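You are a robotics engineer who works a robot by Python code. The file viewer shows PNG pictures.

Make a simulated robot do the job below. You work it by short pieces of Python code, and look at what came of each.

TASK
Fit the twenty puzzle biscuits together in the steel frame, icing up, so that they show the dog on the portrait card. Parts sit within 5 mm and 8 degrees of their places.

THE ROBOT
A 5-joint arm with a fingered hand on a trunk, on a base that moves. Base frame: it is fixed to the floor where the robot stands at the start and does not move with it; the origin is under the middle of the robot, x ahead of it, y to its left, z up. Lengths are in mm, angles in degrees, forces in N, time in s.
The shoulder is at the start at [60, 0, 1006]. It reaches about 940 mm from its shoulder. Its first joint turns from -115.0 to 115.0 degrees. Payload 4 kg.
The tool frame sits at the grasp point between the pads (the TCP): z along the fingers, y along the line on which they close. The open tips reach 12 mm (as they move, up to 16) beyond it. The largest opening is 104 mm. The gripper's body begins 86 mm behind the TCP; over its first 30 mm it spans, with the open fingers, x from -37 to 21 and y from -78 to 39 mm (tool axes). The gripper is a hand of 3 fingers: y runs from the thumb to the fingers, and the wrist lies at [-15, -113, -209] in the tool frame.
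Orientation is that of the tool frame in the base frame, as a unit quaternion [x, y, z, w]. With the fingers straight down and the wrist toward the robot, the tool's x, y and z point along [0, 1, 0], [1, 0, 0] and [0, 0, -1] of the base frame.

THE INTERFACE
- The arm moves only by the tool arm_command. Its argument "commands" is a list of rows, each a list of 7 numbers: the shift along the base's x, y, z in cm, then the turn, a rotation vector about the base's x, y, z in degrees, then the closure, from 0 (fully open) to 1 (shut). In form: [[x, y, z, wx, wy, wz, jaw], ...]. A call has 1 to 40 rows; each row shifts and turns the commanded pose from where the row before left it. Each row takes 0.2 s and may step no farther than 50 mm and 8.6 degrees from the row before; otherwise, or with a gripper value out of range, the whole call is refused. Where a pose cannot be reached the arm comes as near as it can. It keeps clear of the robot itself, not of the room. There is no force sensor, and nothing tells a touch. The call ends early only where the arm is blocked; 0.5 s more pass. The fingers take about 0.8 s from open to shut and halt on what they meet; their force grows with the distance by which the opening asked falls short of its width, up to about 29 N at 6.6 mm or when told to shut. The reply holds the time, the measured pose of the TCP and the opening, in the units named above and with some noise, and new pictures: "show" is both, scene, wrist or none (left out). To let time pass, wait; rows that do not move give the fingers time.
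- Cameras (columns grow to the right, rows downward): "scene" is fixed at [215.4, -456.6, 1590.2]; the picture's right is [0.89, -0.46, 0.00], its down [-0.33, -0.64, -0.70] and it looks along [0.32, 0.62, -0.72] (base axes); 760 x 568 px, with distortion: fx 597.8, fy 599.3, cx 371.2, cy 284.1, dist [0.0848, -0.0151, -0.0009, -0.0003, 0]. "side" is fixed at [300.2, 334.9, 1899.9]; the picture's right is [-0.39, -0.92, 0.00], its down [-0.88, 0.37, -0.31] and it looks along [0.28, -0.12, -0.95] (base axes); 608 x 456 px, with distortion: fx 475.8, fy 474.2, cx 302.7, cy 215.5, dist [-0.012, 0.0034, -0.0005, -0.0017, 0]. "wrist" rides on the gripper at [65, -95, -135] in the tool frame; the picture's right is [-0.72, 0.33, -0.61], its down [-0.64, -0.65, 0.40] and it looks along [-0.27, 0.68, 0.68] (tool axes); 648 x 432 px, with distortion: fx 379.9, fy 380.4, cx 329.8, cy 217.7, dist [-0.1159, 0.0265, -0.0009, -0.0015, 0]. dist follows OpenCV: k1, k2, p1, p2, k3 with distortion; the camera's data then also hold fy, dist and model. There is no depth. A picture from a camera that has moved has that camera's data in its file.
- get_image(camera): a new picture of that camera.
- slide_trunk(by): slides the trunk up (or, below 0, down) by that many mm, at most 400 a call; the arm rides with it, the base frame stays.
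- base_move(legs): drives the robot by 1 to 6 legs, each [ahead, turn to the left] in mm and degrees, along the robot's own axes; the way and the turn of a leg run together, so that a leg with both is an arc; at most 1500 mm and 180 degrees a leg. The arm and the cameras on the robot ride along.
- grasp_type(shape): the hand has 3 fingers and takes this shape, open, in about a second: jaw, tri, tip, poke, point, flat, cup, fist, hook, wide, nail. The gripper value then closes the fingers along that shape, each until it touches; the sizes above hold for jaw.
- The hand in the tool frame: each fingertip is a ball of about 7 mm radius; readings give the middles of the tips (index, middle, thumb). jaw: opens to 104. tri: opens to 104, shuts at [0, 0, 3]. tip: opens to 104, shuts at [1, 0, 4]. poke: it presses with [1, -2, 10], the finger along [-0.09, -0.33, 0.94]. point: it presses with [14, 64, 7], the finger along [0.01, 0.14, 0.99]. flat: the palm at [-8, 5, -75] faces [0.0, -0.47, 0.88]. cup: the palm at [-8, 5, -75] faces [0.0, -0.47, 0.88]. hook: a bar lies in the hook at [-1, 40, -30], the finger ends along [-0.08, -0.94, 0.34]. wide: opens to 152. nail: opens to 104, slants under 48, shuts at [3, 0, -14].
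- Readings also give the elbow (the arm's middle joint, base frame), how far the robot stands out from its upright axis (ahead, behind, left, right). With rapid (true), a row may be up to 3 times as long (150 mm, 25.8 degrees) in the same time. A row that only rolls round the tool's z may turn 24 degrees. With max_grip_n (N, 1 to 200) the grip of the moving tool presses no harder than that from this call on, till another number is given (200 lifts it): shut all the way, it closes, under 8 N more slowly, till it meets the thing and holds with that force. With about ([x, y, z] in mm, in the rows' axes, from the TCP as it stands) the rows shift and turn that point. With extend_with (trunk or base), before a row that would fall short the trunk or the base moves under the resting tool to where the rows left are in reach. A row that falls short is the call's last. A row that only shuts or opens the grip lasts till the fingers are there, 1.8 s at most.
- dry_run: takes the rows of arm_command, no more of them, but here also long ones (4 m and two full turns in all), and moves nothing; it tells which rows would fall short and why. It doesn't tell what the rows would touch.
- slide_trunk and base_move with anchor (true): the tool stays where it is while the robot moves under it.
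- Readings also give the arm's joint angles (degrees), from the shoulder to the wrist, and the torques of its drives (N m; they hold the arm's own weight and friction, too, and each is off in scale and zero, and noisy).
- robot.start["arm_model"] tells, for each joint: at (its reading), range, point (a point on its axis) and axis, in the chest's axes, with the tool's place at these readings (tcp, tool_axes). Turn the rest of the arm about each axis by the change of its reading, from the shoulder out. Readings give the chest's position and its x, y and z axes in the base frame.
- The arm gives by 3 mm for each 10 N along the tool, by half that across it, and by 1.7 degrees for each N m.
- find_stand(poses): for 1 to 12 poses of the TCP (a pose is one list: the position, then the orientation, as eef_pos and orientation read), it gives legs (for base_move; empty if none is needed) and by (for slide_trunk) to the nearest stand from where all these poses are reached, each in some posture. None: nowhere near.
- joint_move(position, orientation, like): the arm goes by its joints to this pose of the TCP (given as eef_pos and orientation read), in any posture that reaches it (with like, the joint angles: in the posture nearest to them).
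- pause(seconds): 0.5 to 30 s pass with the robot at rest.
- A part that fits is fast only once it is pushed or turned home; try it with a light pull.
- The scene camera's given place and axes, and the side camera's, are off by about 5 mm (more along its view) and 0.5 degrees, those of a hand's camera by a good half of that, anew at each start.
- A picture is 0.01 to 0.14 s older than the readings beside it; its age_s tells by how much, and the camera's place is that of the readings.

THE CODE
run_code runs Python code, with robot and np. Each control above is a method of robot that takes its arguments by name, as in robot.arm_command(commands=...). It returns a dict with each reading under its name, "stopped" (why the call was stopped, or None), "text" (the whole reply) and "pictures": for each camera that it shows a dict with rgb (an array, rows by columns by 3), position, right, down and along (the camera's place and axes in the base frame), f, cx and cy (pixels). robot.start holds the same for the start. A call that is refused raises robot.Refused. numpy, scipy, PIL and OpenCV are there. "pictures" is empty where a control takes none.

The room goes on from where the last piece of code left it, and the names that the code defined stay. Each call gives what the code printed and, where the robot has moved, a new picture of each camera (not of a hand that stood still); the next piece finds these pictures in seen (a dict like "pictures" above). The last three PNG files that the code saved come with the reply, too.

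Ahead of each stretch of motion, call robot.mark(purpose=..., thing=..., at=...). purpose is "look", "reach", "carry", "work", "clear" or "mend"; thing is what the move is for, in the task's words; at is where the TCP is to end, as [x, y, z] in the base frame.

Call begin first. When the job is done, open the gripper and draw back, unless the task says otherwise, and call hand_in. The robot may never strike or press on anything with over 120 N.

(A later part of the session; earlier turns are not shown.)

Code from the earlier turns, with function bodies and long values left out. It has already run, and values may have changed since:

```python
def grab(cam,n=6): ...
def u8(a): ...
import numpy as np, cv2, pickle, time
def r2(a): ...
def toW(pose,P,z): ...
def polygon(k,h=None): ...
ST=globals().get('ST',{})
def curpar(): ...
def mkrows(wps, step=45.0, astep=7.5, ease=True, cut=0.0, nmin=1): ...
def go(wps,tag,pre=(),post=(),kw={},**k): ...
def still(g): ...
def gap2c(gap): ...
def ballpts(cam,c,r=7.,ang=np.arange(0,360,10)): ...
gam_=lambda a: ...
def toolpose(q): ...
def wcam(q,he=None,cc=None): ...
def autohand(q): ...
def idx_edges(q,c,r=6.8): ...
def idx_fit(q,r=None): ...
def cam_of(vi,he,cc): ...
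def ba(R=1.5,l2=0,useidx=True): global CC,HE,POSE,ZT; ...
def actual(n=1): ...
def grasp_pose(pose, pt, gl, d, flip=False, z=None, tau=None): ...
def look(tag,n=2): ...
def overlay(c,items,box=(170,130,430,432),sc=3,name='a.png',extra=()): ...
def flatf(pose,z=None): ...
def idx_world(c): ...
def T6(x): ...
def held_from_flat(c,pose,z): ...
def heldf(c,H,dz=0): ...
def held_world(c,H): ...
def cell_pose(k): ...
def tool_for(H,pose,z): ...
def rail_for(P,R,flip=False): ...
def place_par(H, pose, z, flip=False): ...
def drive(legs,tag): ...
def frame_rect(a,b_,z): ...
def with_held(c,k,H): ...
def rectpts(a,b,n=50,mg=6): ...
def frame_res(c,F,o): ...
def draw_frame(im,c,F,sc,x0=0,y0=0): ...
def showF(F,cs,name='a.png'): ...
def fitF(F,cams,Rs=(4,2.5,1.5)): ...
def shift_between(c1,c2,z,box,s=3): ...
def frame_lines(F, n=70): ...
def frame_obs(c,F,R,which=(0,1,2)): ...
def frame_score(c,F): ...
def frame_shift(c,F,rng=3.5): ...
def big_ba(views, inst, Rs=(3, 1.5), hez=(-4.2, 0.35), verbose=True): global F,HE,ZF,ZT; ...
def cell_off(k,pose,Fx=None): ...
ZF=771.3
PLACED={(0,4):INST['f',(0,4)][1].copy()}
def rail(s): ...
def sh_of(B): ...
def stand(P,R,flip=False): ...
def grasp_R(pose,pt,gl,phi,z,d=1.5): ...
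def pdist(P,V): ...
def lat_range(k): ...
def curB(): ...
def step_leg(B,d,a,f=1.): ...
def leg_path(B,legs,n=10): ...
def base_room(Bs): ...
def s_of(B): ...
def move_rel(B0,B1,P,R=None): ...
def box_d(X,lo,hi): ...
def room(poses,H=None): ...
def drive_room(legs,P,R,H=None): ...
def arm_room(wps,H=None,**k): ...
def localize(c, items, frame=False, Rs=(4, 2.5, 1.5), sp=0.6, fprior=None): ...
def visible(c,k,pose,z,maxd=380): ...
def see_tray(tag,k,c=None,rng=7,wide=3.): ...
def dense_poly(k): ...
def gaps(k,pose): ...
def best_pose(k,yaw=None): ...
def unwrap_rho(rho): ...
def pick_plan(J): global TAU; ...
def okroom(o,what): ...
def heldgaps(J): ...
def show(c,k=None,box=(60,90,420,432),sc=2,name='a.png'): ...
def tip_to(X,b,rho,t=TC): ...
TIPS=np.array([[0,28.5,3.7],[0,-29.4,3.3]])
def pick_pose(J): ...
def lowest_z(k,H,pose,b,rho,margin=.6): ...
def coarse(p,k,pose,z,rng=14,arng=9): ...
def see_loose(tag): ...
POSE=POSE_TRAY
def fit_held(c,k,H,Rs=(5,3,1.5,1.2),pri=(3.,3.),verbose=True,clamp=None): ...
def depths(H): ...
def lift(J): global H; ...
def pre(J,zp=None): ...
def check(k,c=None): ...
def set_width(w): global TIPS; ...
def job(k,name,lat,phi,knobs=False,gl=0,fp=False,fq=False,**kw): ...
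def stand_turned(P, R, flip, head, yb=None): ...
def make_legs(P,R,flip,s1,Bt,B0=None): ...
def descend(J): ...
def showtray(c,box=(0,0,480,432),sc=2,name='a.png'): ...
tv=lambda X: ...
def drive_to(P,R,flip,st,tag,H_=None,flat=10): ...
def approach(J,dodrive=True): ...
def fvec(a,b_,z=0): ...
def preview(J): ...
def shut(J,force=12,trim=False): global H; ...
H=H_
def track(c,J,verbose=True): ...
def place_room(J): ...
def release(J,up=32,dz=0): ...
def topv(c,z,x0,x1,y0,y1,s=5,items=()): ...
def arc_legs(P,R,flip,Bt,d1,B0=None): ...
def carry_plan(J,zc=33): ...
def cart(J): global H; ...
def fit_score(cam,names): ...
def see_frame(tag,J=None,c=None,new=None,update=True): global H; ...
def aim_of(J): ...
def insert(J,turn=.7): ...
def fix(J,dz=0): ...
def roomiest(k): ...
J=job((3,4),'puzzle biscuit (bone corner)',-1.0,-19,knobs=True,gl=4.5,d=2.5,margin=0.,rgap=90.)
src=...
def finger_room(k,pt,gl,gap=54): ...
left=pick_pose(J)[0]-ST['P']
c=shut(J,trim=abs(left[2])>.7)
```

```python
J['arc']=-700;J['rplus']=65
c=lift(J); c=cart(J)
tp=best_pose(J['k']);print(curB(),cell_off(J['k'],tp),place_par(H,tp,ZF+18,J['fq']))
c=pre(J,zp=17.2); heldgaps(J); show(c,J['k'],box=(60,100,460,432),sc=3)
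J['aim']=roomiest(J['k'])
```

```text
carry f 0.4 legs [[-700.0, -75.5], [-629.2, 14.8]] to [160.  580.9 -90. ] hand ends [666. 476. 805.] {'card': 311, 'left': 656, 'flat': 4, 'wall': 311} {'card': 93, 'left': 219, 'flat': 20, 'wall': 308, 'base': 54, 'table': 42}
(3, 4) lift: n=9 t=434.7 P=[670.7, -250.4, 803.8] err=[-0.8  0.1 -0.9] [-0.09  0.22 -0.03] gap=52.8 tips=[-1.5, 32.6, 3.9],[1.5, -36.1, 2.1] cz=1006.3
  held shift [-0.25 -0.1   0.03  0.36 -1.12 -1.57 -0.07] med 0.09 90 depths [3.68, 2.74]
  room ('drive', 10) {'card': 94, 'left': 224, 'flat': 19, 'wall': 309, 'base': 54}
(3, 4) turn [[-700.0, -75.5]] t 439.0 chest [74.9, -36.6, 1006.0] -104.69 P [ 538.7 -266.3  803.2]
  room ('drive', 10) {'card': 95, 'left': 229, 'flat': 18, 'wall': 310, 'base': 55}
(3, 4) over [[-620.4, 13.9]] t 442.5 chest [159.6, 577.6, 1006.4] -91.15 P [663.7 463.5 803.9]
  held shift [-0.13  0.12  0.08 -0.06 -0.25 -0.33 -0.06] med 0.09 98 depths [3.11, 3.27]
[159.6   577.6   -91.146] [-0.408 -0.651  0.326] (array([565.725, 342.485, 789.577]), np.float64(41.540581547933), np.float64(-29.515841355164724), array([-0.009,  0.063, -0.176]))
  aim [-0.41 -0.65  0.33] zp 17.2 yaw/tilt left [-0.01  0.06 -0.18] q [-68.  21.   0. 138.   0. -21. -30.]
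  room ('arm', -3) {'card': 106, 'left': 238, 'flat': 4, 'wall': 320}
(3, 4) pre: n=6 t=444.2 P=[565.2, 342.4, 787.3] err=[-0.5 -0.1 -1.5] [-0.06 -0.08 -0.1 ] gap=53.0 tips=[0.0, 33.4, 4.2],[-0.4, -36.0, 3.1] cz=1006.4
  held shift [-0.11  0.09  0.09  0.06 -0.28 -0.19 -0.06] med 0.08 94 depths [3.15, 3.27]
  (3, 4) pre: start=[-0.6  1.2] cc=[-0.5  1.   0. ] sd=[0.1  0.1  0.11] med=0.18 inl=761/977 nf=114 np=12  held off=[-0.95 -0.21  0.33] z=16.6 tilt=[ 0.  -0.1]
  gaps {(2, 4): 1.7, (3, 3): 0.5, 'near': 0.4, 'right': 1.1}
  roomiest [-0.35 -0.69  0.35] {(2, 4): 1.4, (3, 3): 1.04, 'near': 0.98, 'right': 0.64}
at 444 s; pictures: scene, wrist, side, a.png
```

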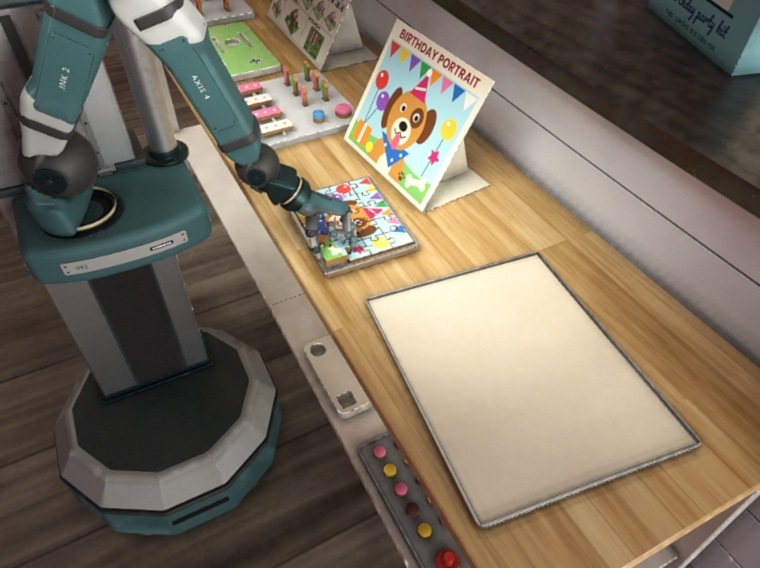

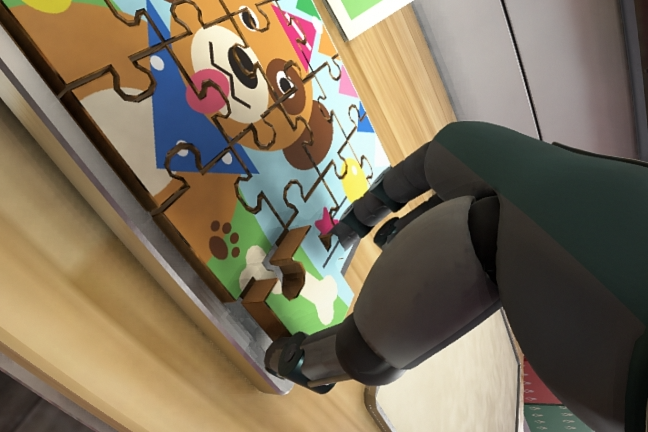

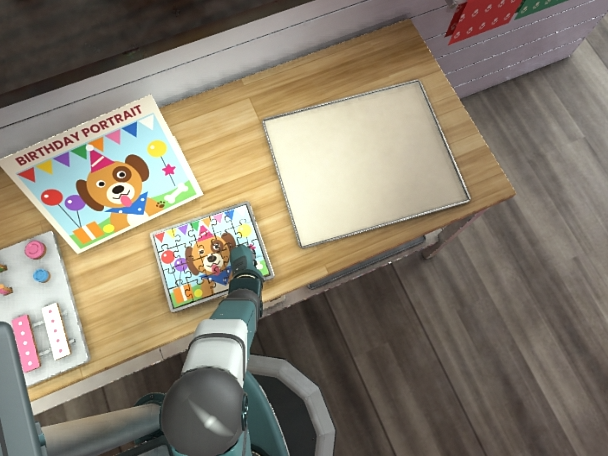

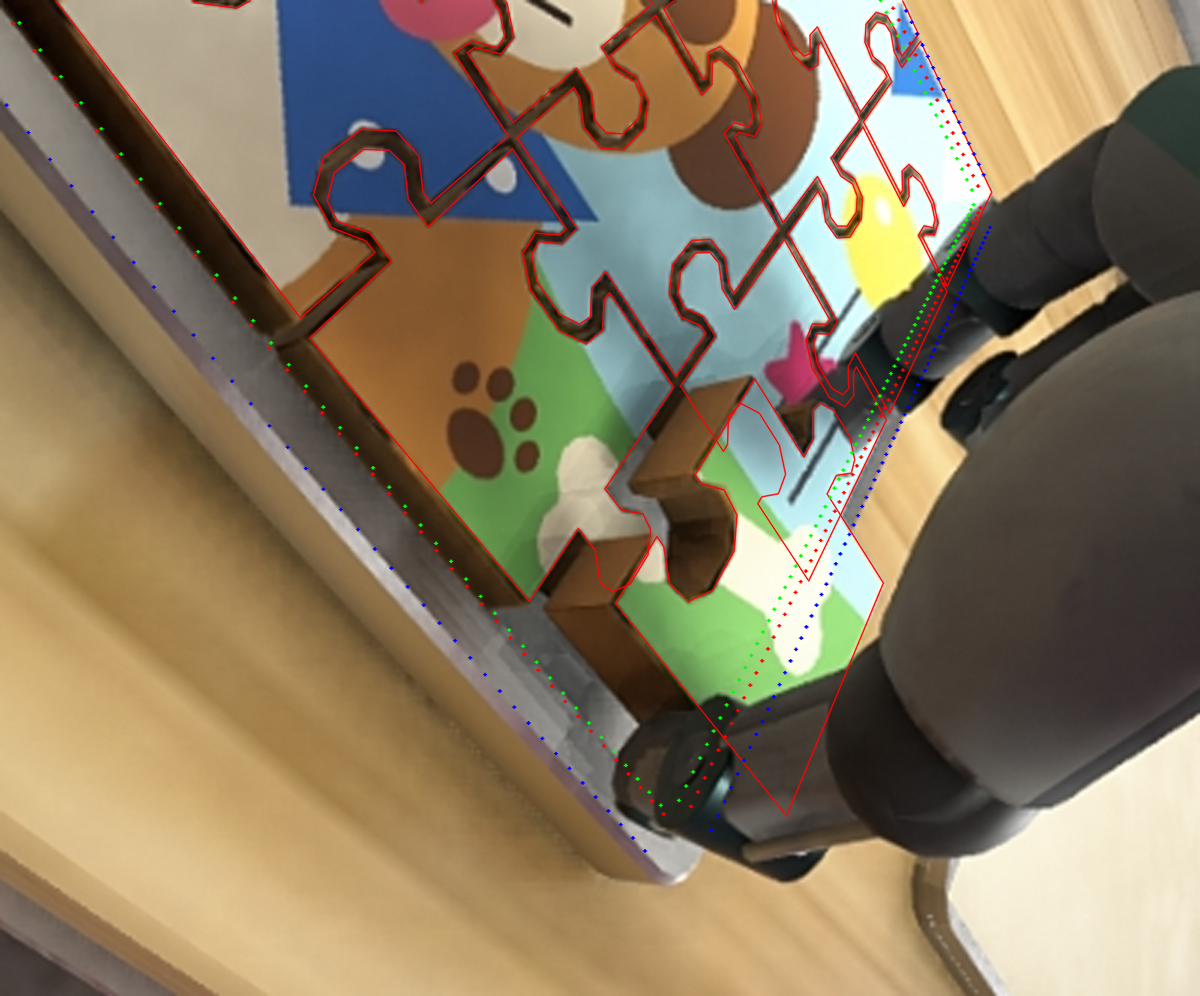

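```python
J['margin']=-.1
Cw,e,g=insert(J,turn=.6); show(J['c'],J['k'],box=(180,180,420,432),sc=4)
```

```text
insert by [ 0.57 -0.51 -3.42] to top 13.2
(3, 4) in: n=1 t=444.8 P=[567.3, 342.1, 785.1] err=[ 1.5 -0.4  0.3] [-0.07 -0.07  0.01] gap=53.0 tips=[0.0, 33.4, 4.2],[-0.4, -36.0, 3.1] cz=1006.4
  held shift [-0.07  0.08  0.07  0.03 -0.31 -0.17 -0.06] med 0.07 90 depths [3.15, 3.23]
  (3, 4) in: start=[-0.6  0. ] cc=[-0.3 -0.1 -0.3] sd=[0.1  0.09 0.11] med=0.17 inl=768/940 nf=115 np=12  held off=[ 0.42 -1.07  0.38] z=13.2 tilt=[ 0.  -0.1]
  dtq [-0.43 -0.29  0.18  0.73  0.03 -0.12  0.07]
  gaps {(2, 4): 0.7, (3, 3): 1.4, 'near': 1.7, 'right': 0.2}
at 445 s; pictures: scene, wrist, side, a.png
```

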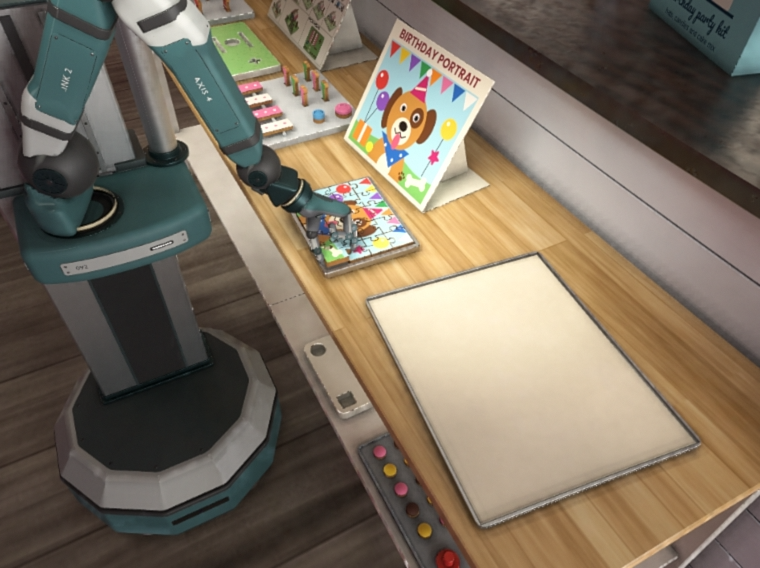

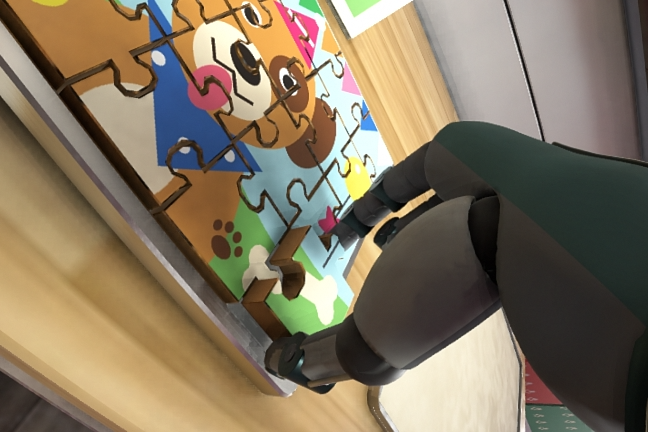

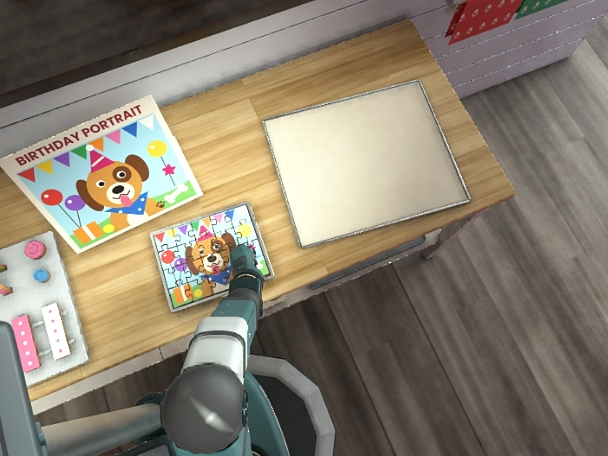

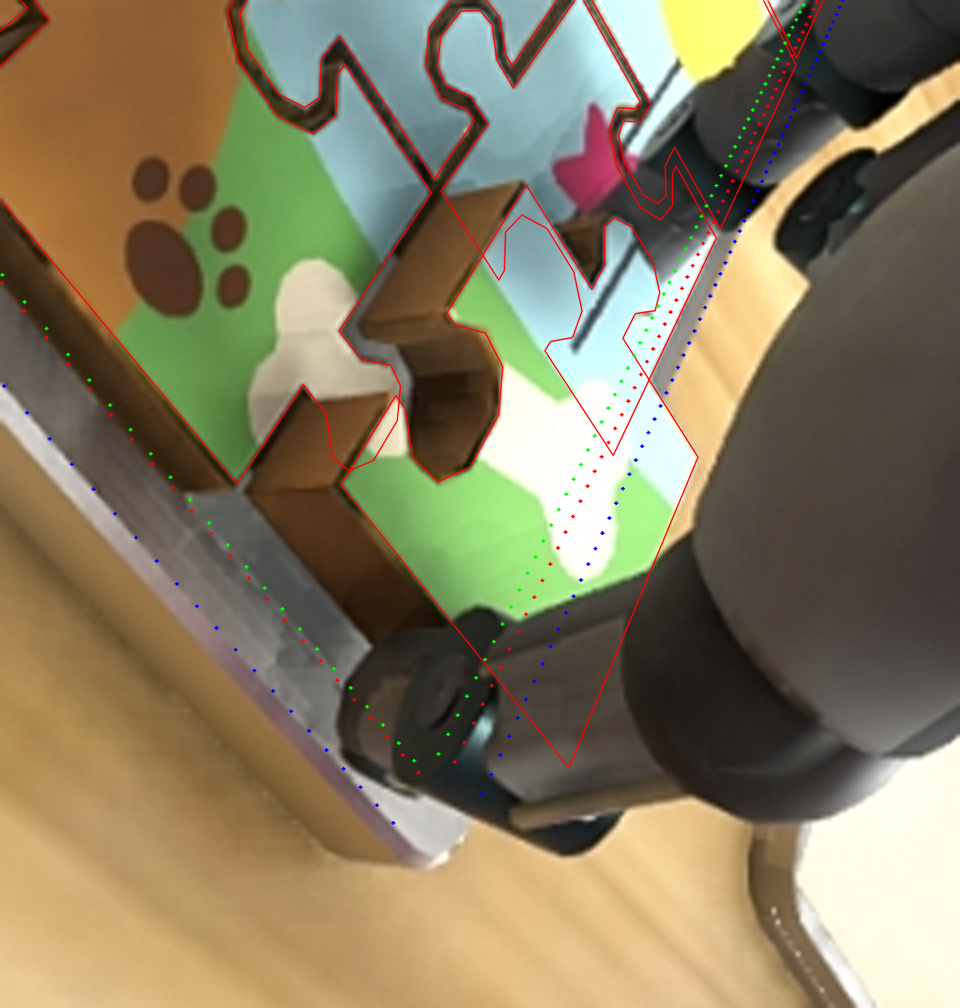

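```python
J['aim']=(-.2,-.7,.35)
Cw,e,g=fix(J,dz=-.4)
if min(v for j,v in g.items() if isinstance(j,tuple))>.7 and min(g['near'],g['right'])>.3 and np.abs(e[1:]).max()<1.2:
    c=release(J); show(c,None,box=(0,0,460,432),sc=3)
    print({k:cell_off(k,PLACED[k]).round(1).tolist() for k in sorted(PLACED)})
else: show(J['c'],J['k'],box=(180,180,420,432),sc=4)
```

```text
(3, 4) fix: n=1 t=445.5 P=[566.0, 342.5, 784.8] err=[0.1 0.  0.4] [-0.07 -0.07  0.01] gap=53.0 tips=[0.0, 33.4, 4.2],[-0.4, -36.0, 3.1] cz=1006.4
  held shift [-0.12  0.1   0.1   0.07 -0.29 -0.2  -0.06] med 0.08 89 depths [3.16, 3.27]
  (3, 4) fix: start=[-0.6  0. ] cc=[ 0.   0.1 -0.3] sd=[0.1  0.1  0.11] med=0.16 inl=782/942 nf=115 np=12  held off=[-0.67 -0.26  0.39] z=13.0 tilt=[ 0. -0.]
  gaps {(2, 4): 1.7, (3, 3): 0.6, 'near': 0.7, 'right': 1.1}
at 445 s; pictures: scene, wrist, side, a.png
```

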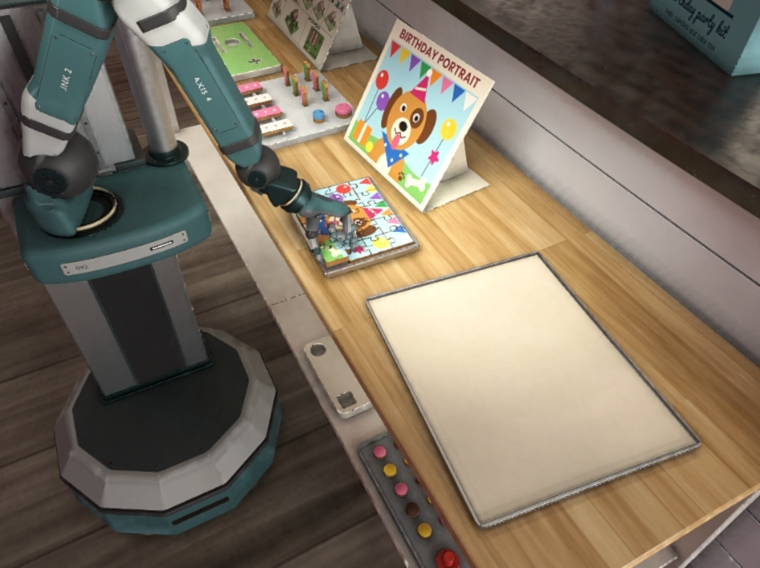

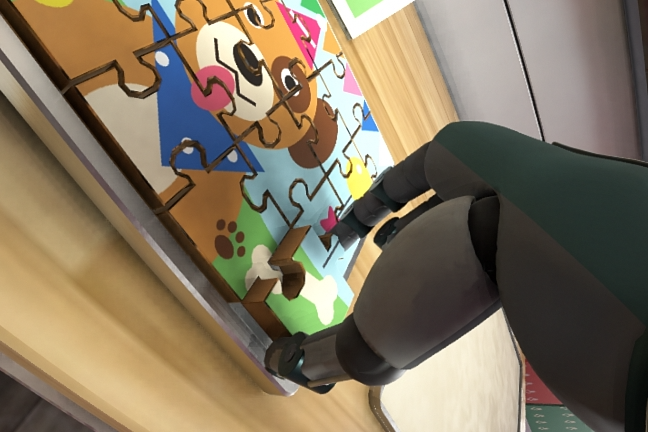

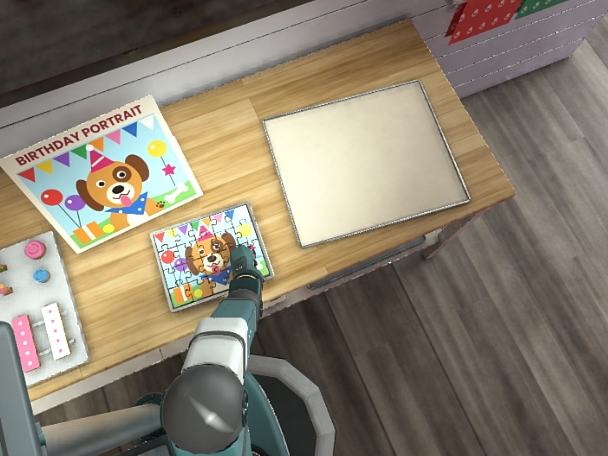

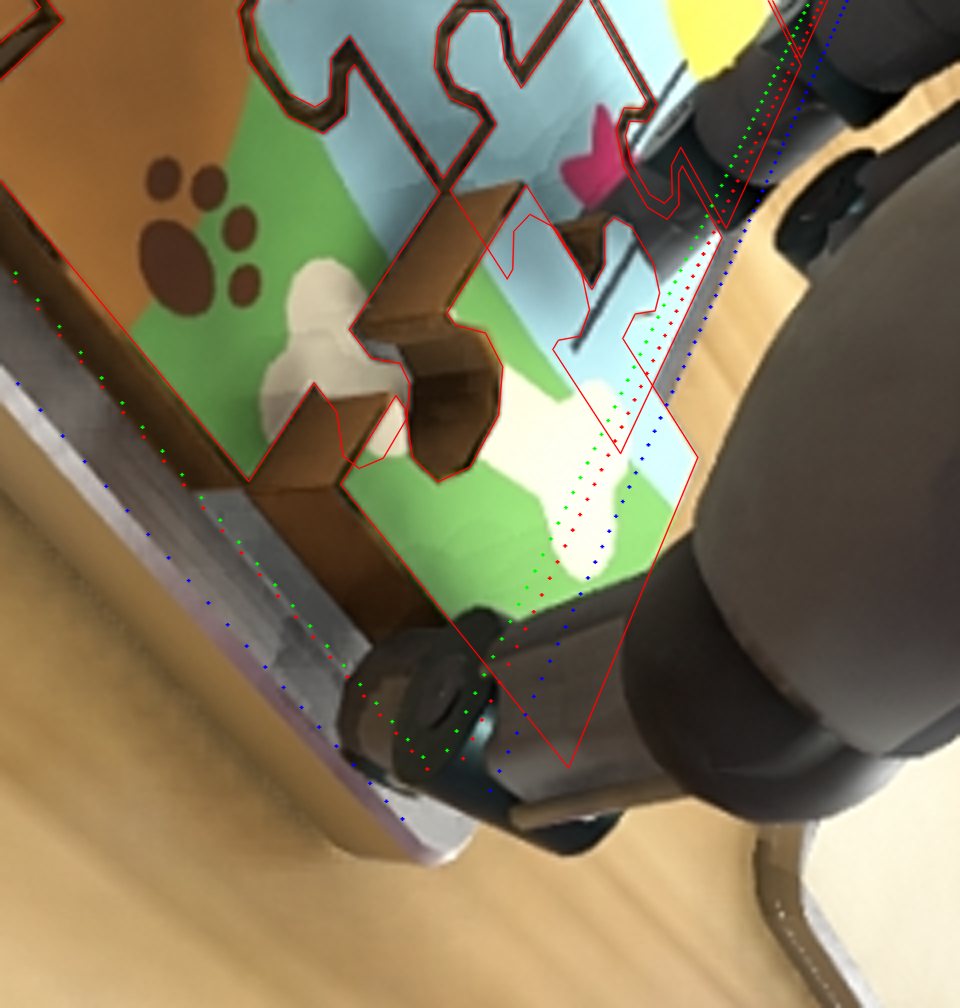

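```python
_,b,rho=curpar()
go([(ST['P']+fvec(.08,-.22,-.3),b,rho,1)],'(3, 4) fix',step=5,ease=False);see_frame('(3, 4) fix',J);Cw,e,g=heldgaps(J)
if min(v for j,v in g.items() if isinstance(j,tuple))>.75 and min(g['near'],g['right'])>.25 and np.abs(e[1:]).max()<1.2:
    c=release(J); show(c,None,box=(0,0,460,432),sc=3)
    print({k:cell_off(k,PLACED[k]).round(1).tolist() for k in sorted(PLACED)})
else: show(J['c'],J['k'],box=(180,180,420,432),sc=4)
```

```text
(3, 4) fix: n=1 t=445.8 P=[566.2, 342.6, 784.6] err=[ 0.7 -0.1  0.4] [-0.06 -0.07  0.  ] gap=53.0 tips=[0.0, 33.4, 4.2],[-0.4, -36.0, 3.1] cz=1006.4
  held shift [-0.08  0.09  0.07  0.08 -0.32 -0.17 -0.06] med 0.07 89 depths [3.16, 3.22]
  (3, 4) fix: start=[-0.6  0. ] cc=[ 0.   0.2 -0.4] sd=[0.1  0.1  0.11] med=0.16 inl=785/941 nf=116 np=12  held off=[-0.41 -0.2   0.44] z=12.8 tilt=[-0.  0.]
  gaps {(2, 4): 1.7, (3, 3): 0.5, 'near': 0.9, 'right': 1.1}
at 446 s; pictures: scene, wrist, side, a.png
```

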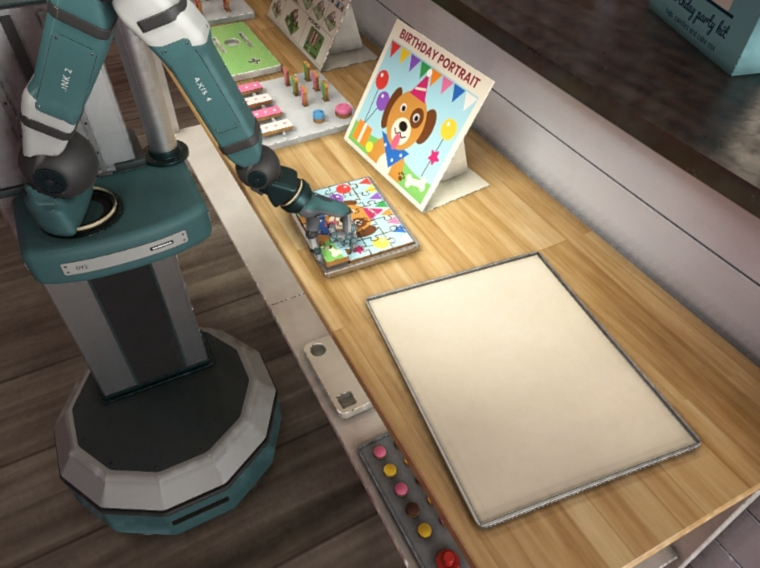

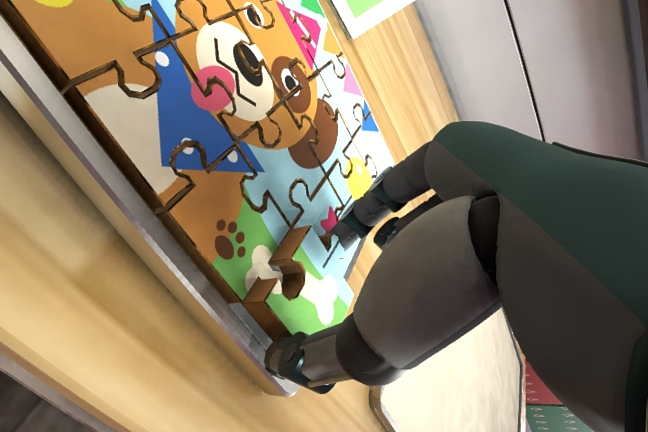

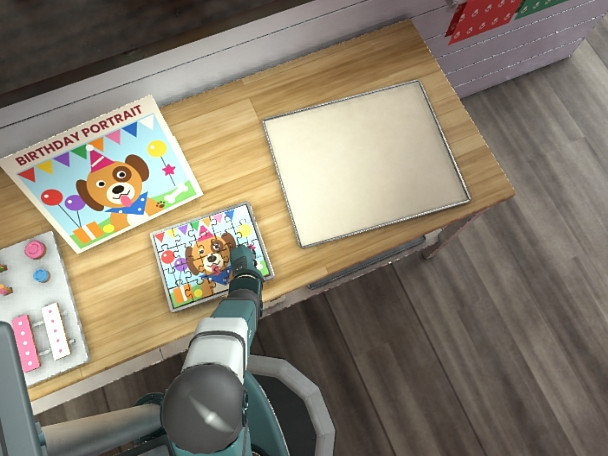

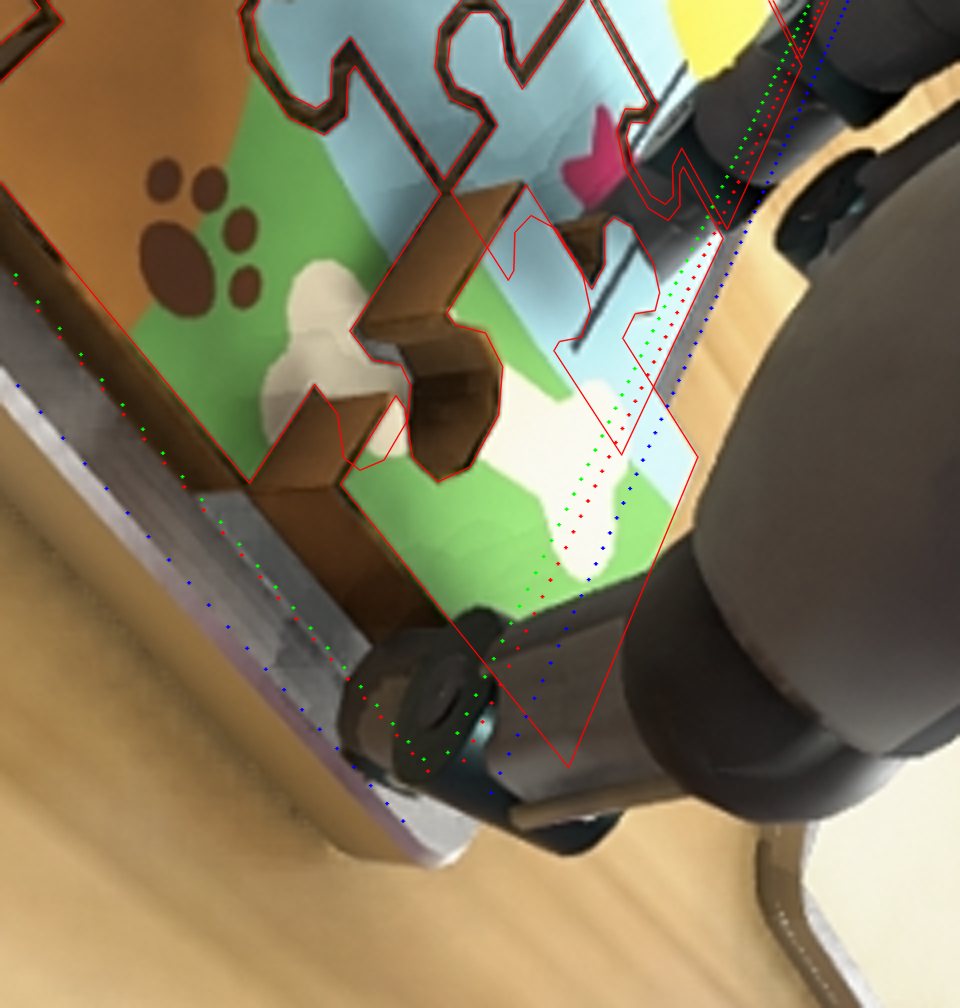

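```python
import inspect
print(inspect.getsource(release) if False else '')
print(curpar())
print({k:(v if not hasattr(v,'shape') or v.size<10 else '...') for k,v in J.items() if not isinstance(v,(dict,list))})
see_frame('(3, 4) chk',J); heldgaps(J)
```

```text
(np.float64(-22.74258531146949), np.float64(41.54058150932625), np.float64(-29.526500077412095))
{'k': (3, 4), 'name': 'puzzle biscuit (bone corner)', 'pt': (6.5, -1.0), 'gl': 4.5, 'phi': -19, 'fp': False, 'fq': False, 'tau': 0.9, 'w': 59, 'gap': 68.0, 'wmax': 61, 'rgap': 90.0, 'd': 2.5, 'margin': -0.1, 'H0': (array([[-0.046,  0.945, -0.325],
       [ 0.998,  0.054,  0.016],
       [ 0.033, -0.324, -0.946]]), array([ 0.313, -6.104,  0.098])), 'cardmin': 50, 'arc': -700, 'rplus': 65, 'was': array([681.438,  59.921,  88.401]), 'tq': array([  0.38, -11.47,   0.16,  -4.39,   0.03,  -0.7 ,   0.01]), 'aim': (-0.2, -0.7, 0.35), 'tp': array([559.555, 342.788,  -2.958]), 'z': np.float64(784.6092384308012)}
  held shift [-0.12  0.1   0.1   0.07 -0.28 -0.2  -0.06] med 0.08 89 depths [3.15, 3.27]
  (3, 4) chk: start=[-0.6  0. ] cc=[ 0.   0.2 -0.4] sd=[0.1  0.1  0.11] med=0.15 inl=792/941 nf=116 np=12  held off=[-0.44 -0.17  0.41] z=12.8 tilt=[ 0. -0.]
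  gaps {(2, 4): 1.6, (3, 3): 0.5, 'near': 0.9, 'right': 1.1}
at 446 s; pictures: none, as the robot has not moved
```

```python
_,b,rho=curpar()
Pt=ST['P']+fvec(0,-.35,-.2)
robot.mark(purpose='carry',thing=J['name'],at=[float(x) for x in Pt])
go([(Pt,b,rho,1)],'(3, 4) fix',step=5,ease=False); see_frame('(3, 4) fix',J); heldgaps(J)
```

```text
(3, 4) fix: n=1 t=446.5 P=[564.9, 342.3, 785.9] err=[-0.8 -0.3  1.7] [-0.06 -0.07  0.  ] gap=53.0 tips=[0.0, 33.4, 4.2],[-0.4, -36.0, 3.1] cz=1006.4
  held shift [-0.13  0.11  0.1   0.1  -0.29 -0.2  -0.06] med 0.08 90 depths [3.16, 3.26]
  (3, 4) fix: start=[-1.2  0.6] cc=[ 0.1  0.3 -0.8] sd=[0.1  0.1  0.11] med=0.15 inl=785/936 nf=118 np=12  held off=[-0.62 -0.8   0.33] z=12.7 tilt=[-0. -0.]
  gaps {(2, 4): 1.4, (3, 3): 1.0, 'near': 0.7, 'right': 0.5}
at 446 s; pictures: scene, wrist, side
```

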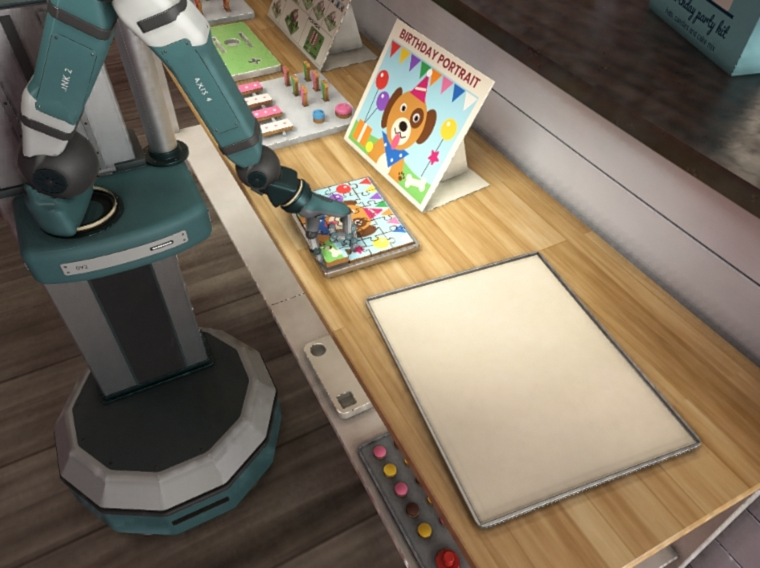

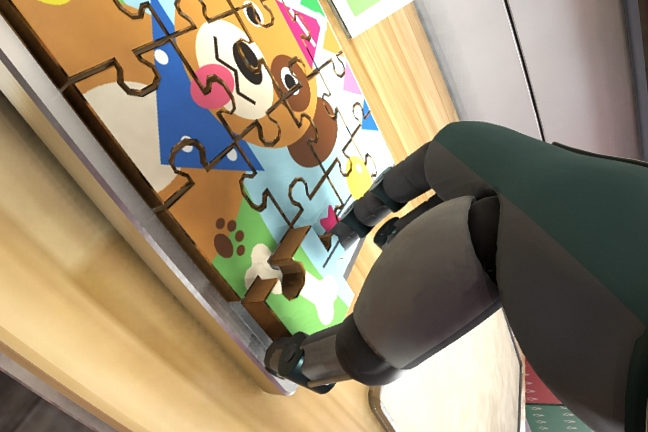

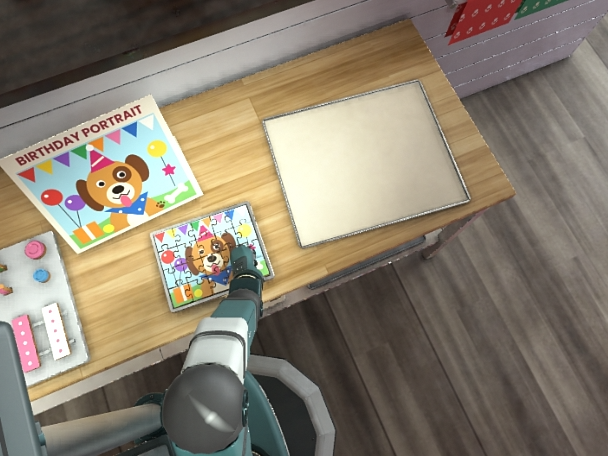

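```python
c=release(J)
```

```text
(3, 4) up: n=4 t=448.5 P=[567.5, 342.8, 815.6] err=[ 2.   0.5 -0.7] [-0.06 -0.07  0.04] gap=89.4 tips=[0.0, 51.8, 4.1],[0.5, -53.2, 2.9] cz=1006.4
  (3, 4) seated: start=[-0.6  0. ] cc=[-0.1 -0.  -0.4] sd=[0.08 0.1  0.1 ] med=0.14 inl=994/1182 nf=228 np=14 
  SEATED (3, 4) off [ 0.08 -0.46  0.54] dz 0.1 tilt [ 0.1 -0. ] med 0.09 gaps {(2, 4): 1.4, (3, 3): 1.1, 'near': 1.3, 'right': 0.8}
at 449 s; pictures: scene, wrist, side
```

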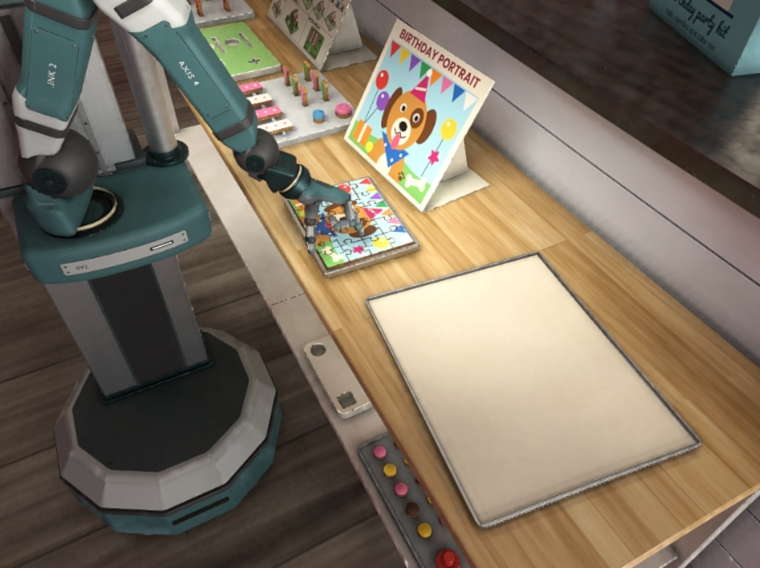

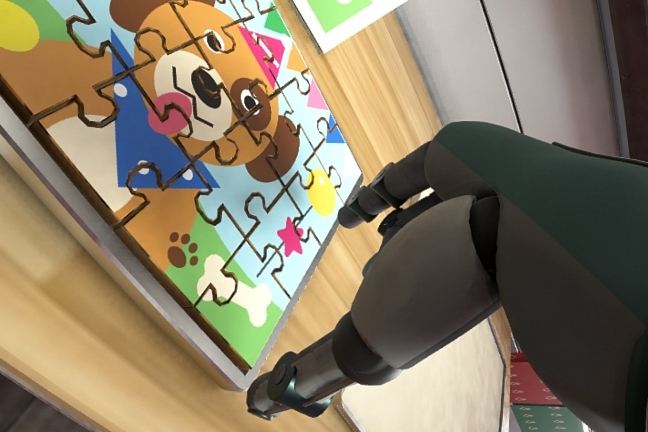

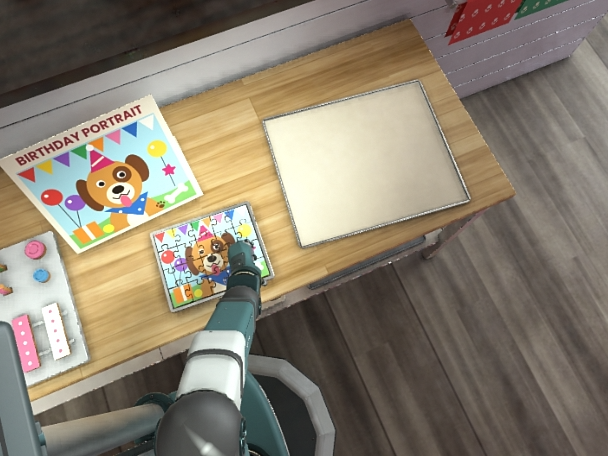

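```python
import inspect
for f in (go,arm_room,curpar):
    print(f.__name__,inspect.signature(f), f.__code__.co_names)
print(curpar(), ST['P'])
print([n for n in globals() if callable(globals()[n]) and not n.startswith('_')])
```

```text
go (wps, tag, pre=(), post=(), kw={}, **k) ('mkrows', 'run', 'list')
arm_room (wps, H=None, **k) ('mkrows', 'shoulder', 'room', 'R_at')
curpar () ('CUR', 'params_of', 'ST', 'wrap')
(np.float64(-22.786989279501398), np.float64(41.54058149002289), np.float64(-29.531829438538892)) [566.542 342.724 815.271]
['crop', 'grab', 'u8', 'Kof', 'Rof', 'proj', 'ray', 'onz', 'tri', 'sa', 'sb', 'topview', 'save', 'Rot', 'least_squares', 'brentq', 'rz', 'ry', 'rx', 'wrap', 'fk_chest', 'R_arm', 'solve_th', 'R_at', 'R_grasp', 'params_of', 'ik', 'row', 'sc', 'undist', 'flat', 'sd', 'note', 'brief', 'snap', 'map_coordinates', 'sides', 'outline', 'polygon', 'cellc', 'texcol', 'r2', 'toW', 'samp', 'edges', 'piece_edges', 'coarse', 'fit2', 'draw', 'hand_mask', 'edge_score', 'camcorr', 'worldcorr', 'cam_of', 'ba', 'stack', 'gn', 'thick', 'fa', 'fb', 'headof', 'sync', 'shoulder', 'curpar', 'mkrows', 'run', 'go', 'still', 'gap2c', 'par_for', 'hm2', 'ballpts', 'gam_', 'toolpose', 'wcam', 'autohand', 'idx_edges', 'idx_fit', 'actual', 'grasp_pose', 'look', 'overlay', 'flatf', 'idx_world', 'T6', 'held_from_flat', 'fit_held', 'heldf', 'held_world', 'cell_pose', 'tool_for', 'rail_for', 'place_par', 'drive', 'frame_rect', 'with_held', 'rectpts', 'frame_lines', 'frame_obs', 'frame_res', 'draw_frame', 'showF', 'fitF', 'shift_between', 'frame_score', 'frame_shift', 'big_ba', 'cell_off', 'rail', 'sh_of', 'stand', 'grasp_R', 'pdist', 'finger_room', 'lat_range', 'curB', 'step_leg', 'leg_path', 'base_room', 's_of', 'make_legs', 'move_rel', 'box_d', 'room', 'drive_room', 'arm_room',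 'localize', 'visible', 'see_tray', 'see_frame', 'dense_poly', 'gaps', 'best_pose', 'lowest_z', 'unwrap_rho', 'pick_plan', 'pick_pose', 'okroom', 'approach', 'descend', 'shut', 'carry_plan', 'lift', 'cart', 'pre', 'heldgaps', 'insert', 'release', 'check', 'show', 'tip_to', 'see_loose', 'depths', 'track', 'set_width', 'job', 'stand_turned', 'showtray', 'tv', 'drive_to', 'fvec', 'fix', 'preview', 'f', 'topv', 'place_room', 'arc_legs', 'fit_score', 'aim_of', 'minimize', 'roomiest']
at 449 s; pictures: none, as the robot has not moved
```

```python
_,b,rho=curpar()
P0=ST['P'].copy()
wps=[(P0+np.array([0,-30,55]),b,rho,gap2c(104)),(np.array([560,190,930.]),b,rho,0)]
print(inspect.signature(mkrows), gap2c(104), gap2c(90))
try: print(arm_room(wps))
except Exception as e: print('err',e)
m=mkrows(wps); print(type(m),len(m))
rows=m[0] if isinstance(m,tuple) else m
print(np.round(rows,2))
print(robot.dry_run(commands=[list(map(float,r)) for r in rows])['text'])
```

```text
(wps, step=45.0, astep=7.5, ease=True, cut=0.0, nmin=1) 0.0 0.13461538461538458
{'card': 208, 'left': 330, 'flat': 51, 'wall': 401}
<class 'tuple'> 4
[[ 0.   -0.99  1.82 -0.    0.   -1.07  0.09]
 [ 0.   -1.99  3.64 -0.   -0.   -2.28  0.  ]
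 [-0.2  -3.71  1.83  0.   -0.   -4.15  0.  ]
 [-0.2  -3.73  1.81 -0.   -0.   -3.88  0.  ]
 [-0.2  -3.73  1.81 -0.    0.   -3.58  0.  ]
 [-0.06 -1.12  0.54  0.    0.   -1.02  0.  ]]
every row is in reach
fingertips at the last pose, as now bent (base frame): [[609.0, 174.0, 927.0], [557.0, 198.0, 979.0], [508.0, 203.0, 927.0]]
at 449 s; pictures: scene, wrist, side
```

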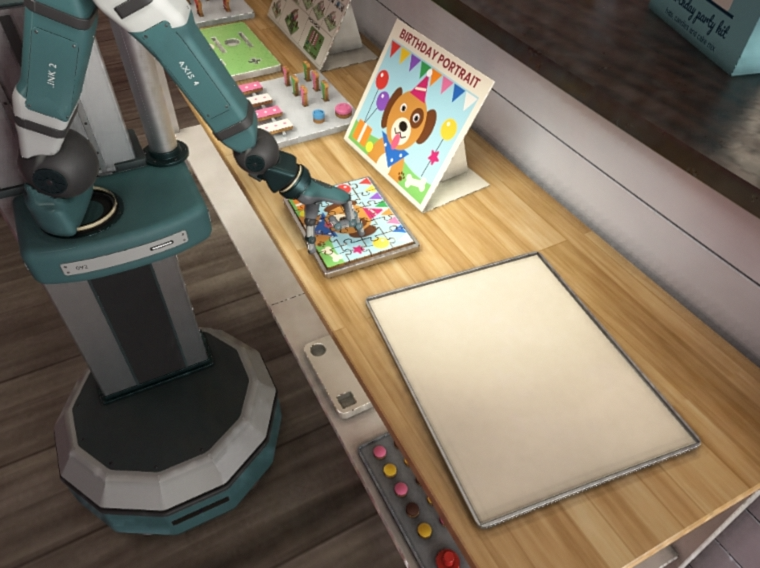

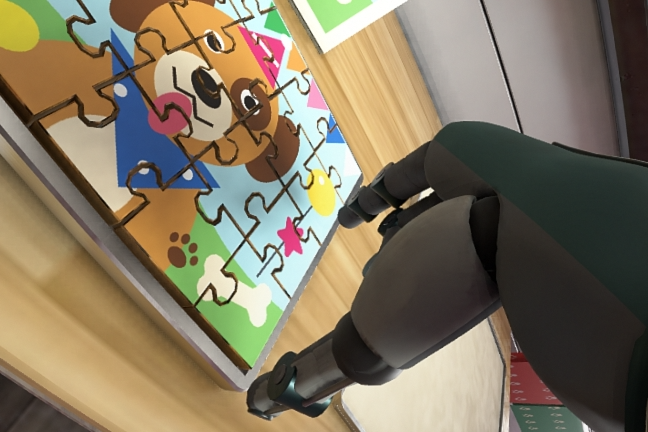

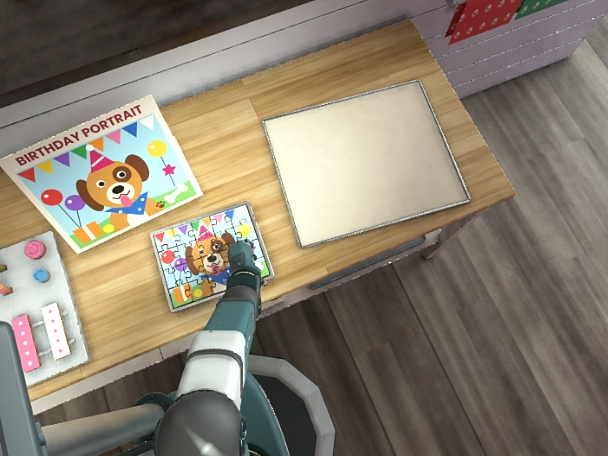

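```python
robot.mark(purpose='clear',thing='puzzle biscuits in the steel frame',at=[560.,190.,930.])
go(wps,'clear',cut=20)
for k in sorted(PLACED): print(k,np.round(cell_off(k,PLACED[k]),2))
cs=grab('side'); c2=grab('scene')
from PIL import Image
a=Image.fromarray(u8(cs['rgb']) if cs['rgb'].dtype!=np.uint8 else cs['rgb']).crop((0,80,300,330)).resize((1200,1000),Image.LANCZOS); a.save('fin_side.png')
a=Image.fromarray(u8(c2['rgb']) if c2['rgb'].dtype!=np.uint8 else c2['rgb']).crop((230,10,520,300)).resize((1160,1160),Image.LANCZOS); a.save('fin_scene.png')
```

```text
clear: n=6 t=450.4 P=[559.6, 189.5, 930.3] err=[-0.4 -0.5  0.3] [-0.13  0.05  0.02] gap=99.0 tips=[0.6, 59.1, 1.9],[-0.5, -58.8, 2.1] cz=1006.4
(0, 0) [ 0.85 -0.07 -0.31]
(0, 1) [0.18 0.47 0.07]
(0, 2) [ 0.59  0.36 -0.13]
(0, 3) [ 0.16  0.39 -0.52]
(0, 4) [-0.67  0.56  0.08]
(1, 0) [-0.01  0.15  0.41]
(1, 1) [0.21 0.54 0.78]
(1, 2) [ 0.98  1.03 -0.08]
(1, 3) [ 0.41 -0.06 -0.69]
(1, 4) [-0.16 -0.24  0.21]
(2, 0) [-0.19 -0.26 -0.74]
(2, 1) [-0.41  0.22  0.96]
(2, 2) [0.24 0.13 0.56]
(2, 3) [-0.34  0.01  0.65]
(2, 4) [-0.24 -0.23 -0.17]
(3, 0) [-0.41 -1.46  1.22]
(3, 1) [-0.46 -1.06  1.24]
(3, 2) [-0.08 -1.12  0.13]
(3, 3) [-0.4  -1.26  0.87]
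(3, 4) [ 0.08 -0.46  0.54]
at 450 s; pictures: scene, wrist, side, fin_side.png, fin_scene.png
```

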